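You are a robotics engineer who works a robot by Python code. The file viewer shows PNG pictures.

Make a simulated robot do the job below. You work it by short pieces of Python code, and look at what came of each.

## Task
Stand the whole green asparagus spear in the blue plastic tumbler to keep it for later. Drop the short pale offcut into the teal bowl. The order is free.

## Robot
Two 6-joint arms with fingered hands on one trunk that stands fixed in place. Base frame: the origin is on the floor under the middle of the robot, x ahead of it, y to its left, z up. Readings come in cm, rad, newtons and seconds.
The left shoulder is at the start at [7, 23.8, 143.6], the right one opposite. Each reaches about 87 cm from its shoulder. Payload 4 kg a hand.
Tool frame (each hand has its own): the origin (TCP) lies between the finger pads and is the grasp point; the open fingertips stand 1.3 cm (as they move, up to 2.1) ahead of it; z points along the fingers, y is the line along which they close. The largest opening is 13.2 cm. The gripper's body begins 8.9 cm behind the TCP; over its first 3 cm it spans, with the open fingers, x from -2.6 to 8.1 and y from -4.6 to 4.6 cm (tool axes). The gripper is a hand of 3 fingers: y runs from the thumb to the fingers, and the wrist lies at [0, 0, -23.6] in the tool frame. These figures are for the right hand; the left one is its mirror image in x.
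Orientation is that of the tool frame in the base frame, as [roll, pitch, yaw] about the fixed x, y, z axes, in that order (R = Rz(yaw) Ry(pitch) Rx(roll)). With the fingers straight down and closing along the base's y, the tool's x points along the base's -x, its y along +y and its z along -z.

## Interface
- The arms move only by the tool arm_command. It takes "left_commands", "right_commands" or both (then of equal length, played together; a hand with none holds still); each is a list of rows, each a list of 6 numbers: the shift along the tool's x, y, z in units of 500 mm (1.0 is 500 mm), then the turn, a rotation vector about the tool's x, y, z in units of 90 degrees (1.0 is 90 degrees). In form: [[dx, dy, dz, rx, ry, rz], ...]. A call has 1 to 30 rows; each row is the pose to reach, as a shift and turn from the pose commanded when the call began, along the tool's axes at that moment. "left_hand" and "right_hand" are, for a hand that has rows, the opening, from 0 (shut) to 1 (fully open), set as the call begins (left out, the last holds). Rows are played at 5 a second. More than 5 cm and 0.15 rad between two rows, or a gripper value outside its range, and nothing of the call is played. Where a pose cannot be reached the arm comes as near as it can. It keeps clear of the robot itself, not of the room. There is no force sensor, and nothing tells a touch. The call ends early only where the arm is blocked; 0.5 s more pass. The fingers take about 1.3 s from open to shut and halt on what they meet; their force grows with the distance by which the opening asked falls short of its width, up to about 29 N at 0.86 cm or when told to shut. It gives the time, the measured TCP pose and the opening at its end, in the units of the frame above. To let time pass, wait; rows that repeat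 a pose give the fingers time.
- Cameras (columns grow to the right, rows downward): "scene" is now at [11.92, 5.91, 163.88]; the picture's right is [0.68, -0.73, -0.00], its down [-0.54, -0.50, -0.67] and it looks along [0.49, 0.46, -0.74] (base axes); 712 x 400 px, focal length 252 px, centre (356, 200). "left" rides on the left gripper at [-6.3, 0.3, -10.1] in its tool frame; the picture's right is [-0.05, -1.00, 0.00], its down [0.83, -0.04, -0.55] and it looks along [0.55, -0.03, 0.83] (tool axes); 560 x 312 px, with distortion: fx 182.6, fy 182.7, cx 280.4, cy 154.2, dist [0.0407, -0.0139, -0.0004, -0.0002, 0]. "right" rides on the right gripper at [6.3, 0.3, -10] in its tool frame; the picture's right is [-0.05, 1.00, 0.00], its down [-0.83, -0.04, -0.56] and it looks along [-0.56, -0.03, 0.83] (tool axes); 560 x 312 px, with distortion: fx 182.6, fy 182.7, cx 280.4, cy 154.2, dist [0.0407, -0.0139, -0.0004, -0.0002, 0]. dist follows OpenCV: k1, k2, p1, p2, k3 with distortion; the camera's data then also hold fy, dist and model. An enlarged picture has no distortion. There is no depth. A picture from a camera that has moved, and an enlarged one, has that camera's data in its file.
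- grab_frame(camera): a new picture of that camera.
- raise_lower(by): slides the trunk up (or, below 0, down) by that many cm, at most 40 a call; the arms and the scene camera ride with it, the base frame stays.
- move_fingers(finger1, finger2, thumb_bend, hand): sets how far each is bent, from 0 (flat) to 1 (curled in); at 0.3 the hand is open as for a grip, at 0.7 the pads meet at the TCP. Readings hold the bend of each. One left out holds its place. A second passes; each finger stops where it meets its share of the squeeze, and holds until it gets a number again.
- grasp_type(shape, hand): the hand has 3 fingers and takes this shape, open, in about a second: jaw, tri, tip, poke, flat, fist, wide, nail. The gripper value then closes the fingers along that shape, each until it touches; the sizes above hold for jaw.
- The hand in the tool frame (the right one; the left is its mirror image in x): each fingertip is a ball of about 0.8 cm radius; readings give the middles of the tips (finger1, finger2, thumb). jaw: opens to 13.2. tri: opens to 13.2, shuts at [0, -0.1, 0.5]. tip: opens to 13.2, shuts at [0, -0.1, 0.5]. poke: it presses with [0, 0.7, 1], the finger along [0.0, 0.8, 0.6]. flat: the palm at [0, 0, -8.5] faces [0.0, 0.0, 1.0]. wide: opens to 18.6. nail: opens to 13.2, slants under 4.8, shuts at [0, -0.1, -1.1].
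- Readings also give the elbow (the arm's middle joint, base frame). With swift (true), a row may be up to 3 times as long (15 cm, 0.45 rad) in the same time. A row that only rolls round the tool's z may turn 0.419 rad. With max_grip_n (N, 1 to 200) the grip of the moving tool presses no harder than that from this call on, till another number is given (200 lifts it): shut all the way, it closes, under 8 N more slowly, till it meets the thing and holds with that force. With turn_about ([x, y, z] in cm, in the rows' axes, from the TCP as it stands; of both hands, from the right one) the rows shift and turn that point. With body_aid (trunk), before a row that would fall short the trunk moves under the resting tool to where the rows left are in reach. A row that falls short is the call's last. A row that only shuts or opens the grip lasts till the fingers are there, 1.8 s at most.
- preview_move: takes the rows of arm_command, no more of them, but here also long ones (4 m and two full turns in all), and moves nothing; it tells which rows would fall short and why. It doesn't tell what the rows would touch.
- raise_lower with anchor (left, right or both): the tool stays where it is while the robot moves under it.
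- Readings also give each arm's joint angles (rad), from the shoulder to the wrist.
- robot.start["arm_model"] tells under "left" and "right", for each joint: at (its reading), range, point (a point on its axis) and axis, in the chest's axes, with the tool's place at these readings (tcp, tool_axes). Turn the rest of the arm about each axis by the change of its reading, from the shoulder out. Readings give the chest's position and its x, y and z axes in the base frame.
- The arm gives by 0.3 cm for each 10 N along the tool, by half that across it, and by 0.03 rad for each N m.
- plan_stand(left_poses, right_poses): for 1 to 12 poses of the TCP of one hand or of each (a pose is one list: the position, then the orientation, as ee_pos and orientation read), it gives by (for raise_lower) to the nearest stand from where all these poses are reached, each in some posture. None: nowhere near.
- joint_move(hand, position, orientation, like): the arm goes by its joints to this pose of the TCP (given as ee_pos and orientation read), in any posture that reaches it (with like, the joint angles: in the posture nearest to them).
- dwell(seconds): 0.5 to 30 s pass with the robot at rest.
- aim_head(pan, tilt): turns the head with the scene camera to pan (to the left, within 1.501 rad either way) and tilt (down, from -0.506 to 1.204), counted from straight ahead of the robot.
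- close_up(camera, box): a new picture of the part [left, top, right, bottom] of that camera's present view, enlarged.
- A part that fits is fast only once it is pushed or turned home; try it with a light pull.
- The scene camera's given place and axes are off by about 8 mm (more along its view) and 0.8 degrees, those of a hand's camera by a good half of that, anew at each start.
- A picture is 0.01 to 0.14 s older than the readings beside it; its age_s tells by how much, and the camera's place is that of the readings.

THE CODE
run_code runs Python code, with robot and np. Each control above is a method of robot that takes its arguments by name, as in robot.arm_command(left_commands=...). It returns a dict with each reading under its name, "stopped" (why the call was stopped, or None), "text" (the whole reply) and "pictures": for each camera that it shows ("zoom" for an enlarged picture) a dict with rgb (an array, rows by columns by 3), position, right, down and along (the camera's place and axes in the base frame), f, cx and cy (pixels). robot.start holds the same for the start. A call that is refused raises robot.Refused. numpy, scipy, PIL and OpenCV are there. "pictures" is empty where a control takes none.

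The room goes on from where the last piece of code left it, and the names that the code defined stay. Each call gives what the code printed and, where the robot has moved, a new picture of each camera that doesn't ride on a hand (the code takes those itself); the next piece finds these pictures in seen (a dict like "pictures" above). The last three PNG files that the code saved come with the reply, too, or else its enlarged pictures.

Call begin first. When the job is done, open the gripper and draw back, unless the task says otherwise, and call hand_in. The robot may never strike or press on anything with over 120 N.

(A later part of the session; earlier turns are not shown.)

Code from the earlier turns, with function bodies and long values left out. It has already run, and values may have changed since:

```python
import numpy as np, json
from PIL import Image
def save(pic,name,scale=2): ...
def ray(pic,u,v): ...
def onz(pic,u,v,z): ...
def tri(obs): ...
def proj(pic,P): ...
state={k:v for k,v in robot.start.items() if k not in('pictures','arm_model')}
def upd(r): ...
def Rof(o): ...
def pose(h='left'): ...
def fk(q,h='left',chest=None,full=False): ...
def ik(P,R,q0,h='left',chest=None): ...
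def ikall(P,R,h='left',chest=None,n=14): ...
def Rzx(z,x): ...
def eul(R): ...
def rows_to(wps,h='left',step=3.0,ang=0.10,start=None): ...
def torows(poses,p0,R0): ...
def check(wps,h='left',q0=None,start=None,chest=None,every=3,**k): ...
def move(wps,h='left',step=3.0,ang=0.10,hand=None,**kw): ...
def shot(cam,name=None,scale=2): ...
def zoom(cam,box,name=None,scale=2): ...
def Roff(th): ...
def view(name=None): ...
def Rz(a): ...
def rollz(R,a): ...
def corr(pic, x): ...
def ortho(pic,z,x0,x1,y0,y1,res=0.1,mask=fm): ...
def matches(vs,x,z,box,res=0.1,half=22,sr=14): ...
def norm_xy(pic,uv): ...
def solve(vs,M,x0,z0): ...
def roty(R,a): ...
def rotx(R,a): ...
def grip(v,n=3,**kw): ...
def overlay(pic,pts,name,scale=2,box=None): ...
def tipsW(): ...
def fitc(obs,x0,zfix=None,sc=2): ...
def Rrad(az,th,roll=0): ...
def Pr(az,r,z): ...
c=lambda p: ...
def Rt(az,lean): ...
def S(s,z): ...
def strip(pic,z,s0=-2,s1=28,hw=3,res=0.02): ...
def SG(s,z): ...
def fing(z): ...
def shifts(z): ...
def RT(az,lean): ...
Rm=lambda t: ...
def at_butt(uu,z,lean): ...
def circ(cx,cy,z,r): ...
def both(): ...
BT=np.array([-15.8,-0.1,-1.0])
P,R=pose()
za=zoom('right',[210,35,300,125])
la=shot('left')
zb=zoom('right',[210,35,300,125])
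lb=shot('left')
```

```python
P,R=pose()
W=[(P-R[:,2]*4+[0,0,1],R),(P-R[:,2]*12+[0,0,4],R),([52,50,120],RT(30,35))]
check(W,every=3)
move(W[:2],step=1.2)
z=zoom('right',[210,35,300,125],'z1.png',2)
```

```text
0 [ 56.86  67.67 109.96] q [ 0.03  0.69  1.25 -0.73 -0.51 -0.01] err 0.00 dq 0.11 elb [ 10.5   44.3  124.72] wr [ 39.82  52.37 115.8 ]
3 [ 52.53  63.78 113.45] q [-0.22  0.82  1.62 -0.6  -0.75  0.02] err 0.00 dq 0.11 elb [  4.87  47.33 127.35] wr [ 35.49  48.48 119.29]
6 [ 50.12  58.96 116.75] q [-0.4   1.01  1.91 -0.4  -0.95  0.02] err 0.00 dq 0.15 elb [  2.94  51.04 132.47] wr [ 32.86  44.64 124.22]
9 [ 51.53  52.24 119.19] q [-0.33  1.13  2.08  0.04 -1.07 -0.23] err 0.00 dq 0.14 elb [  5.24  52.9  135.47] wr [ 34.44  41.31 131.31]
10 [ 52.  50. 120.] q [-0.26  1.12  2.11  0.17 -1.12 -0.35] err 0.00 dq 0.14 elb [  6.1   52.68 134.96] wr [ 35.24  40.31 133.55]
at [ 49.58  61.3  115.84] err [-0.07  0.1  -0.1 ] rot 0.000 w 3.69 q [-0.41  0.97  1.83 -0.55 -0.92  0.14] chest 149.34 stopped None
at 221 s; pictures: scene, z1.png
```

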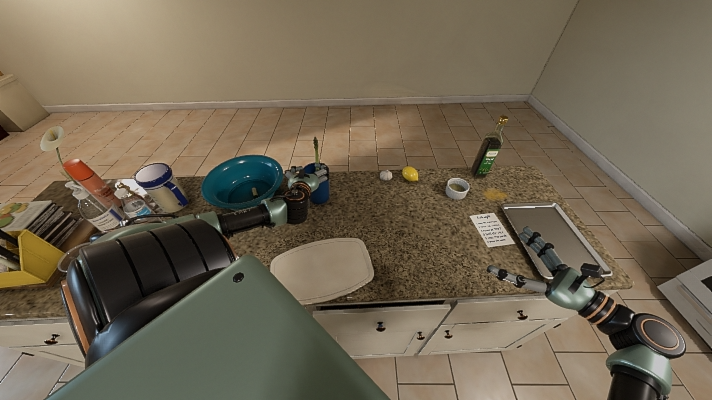

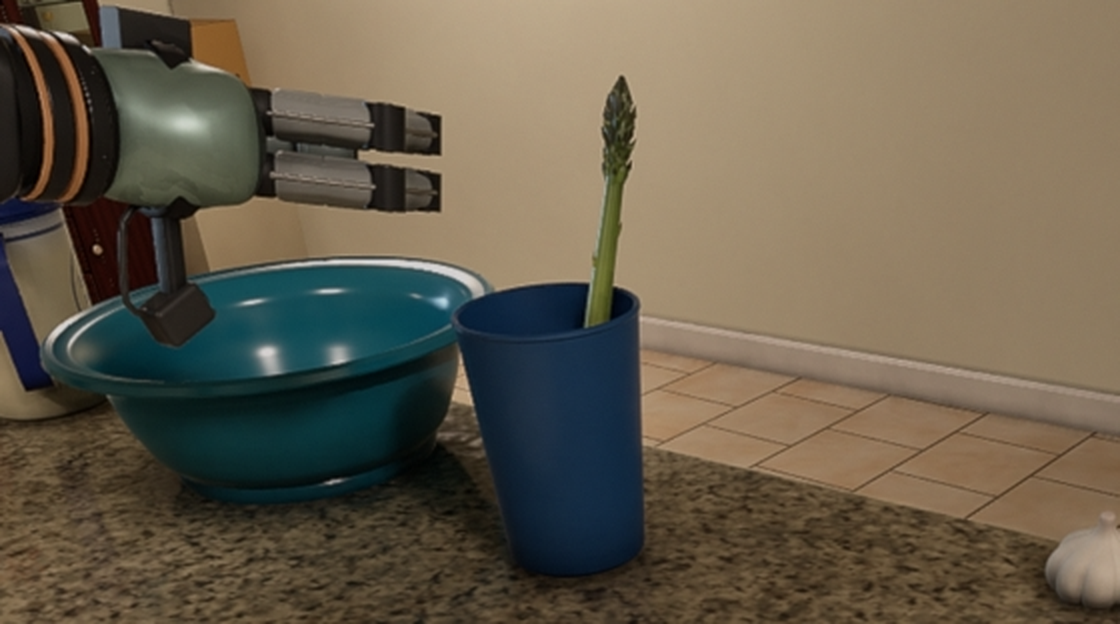

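```python
W=[([52,50,120],RT(30,35)),([62,30,120],RT(10,50))]
check(W,every=4)
ps=rows_to(W);t=robot.preview_move(left_commands=torows(ps,*pose()))['text'];print(t)
if 'every row is in reach' in t:
    move(W,step=2.5)
    upd(robot.grasp_type(shape='jaw',hand='left'));upd(robot.dwell(seconds=5))
    print(state['left_width'])
    zoom('scene',[190,115,370,225],'z1.png',2);zoom('right',[210,35,300,125],'z2.png',1)
    shot('scene','v1.png')
```

```text
0 [ 50.06  59.04 116.67] q [-0.4   1.01  1.9  -0.4  -0.95  0.02] err 0.00 dq 0.15 elb [  2.85  51.   132.36] wr [ 32.81  44.73 124.14]
4 [ 52.  50. 120.] q [-0.25  1.1   2.11  0.17 -1.12 -0.36] err 0.00 dq 0.14 elb [  6.04  52.57 134.66] wr [ 35.24  40.31 133.55]
8 [ 57.  40. 120.] q [ 0.11  0.52  2.06  0.15 -1.4  -1.04] err 0.00 dq 0.13 elb [ 12.84  39.96 122.13] wr [ 40.7   33.86 135.97]
12 [ 62.  30. 120.] q [ 0.35  0.14  1.89  0.02 -1.56 -1.39] err 0.00 dq 0.08 elb [ 20.6   28.33 120.67] wr [ 47.05  27.36 138.11]
every row is in reach
left fingertips at the last pose, as now bent (base frame): [[61.0, 26.9, 119.9], [62.7, 27.3, 121.5], [60.7, 32.6, 120.8]]
at [ 62.11  29.96 119.91] err [ 0.11 -0.04 -0.09] rot 0.005 w 3.69 q [ 0.34  0.15  1.92  0.03 -1.56 -1.38] chest 149.19 stopped None
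13.18
at 231 s; pictures: scene, z1.png, z2.png, v1.png
```

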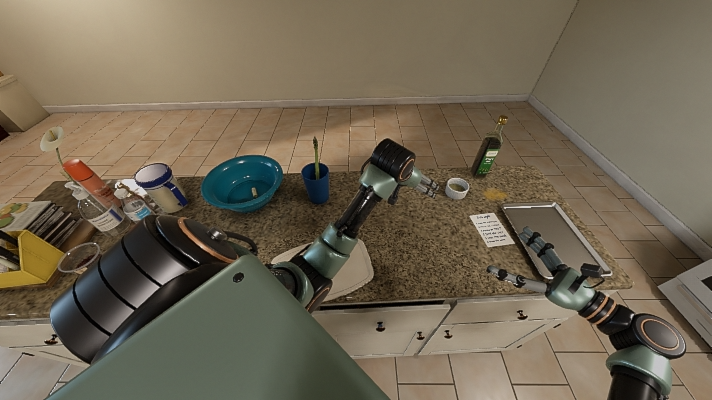

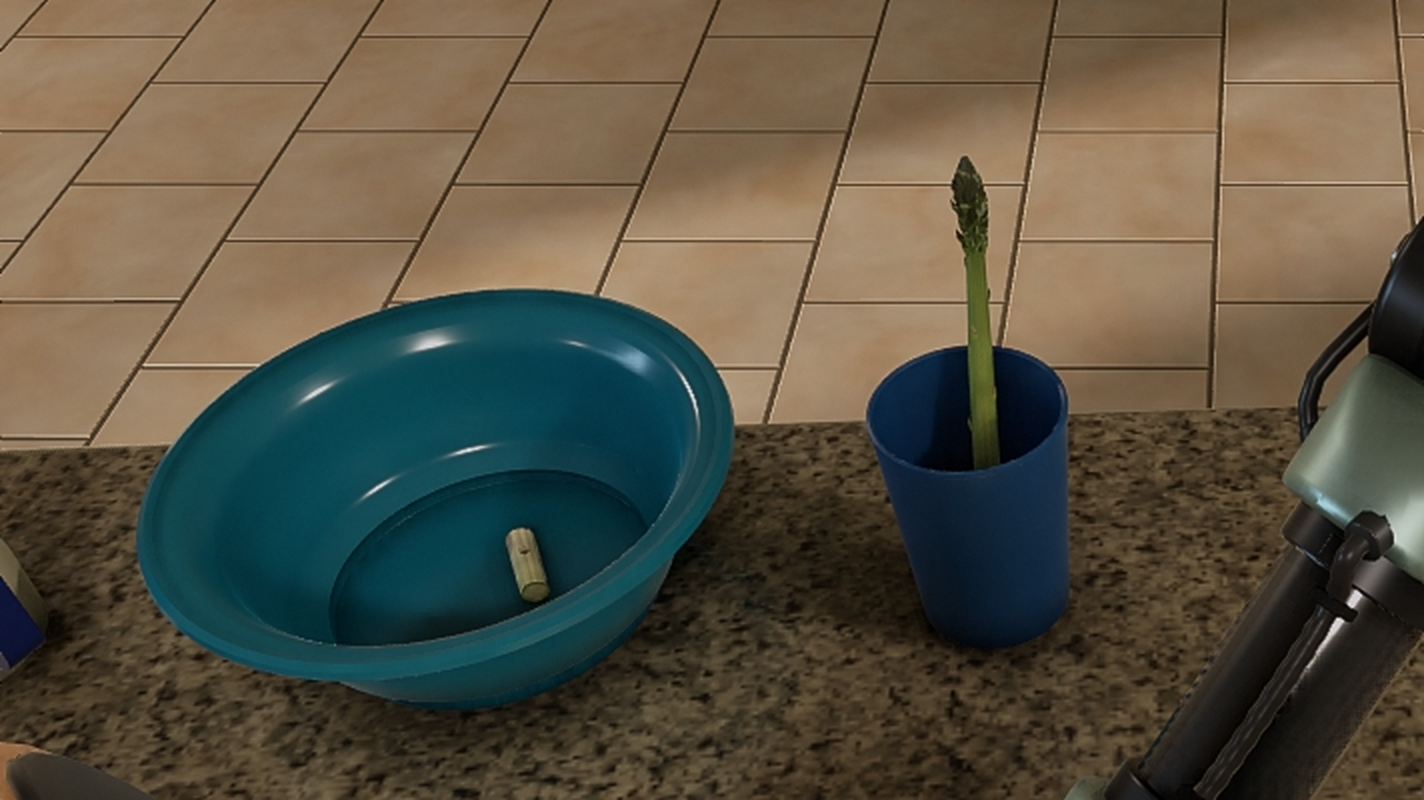

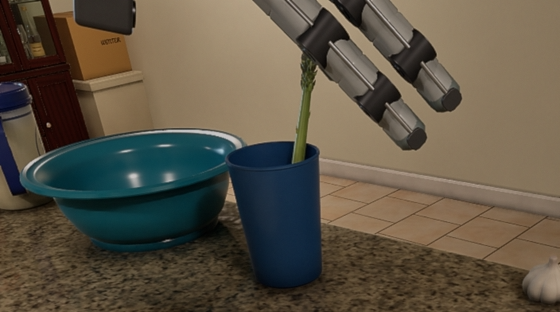

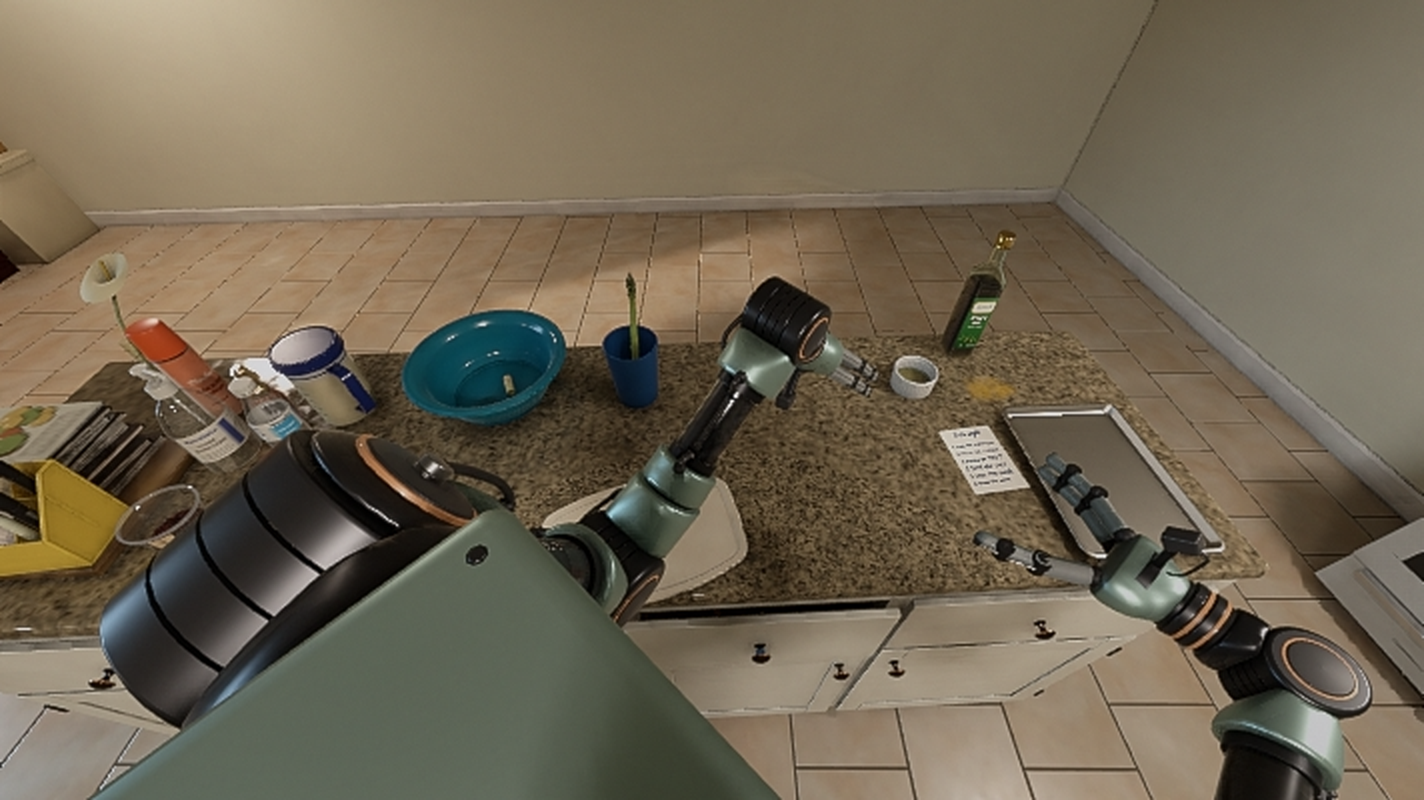

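Request:
hand_in()

```text
Handed in.
```

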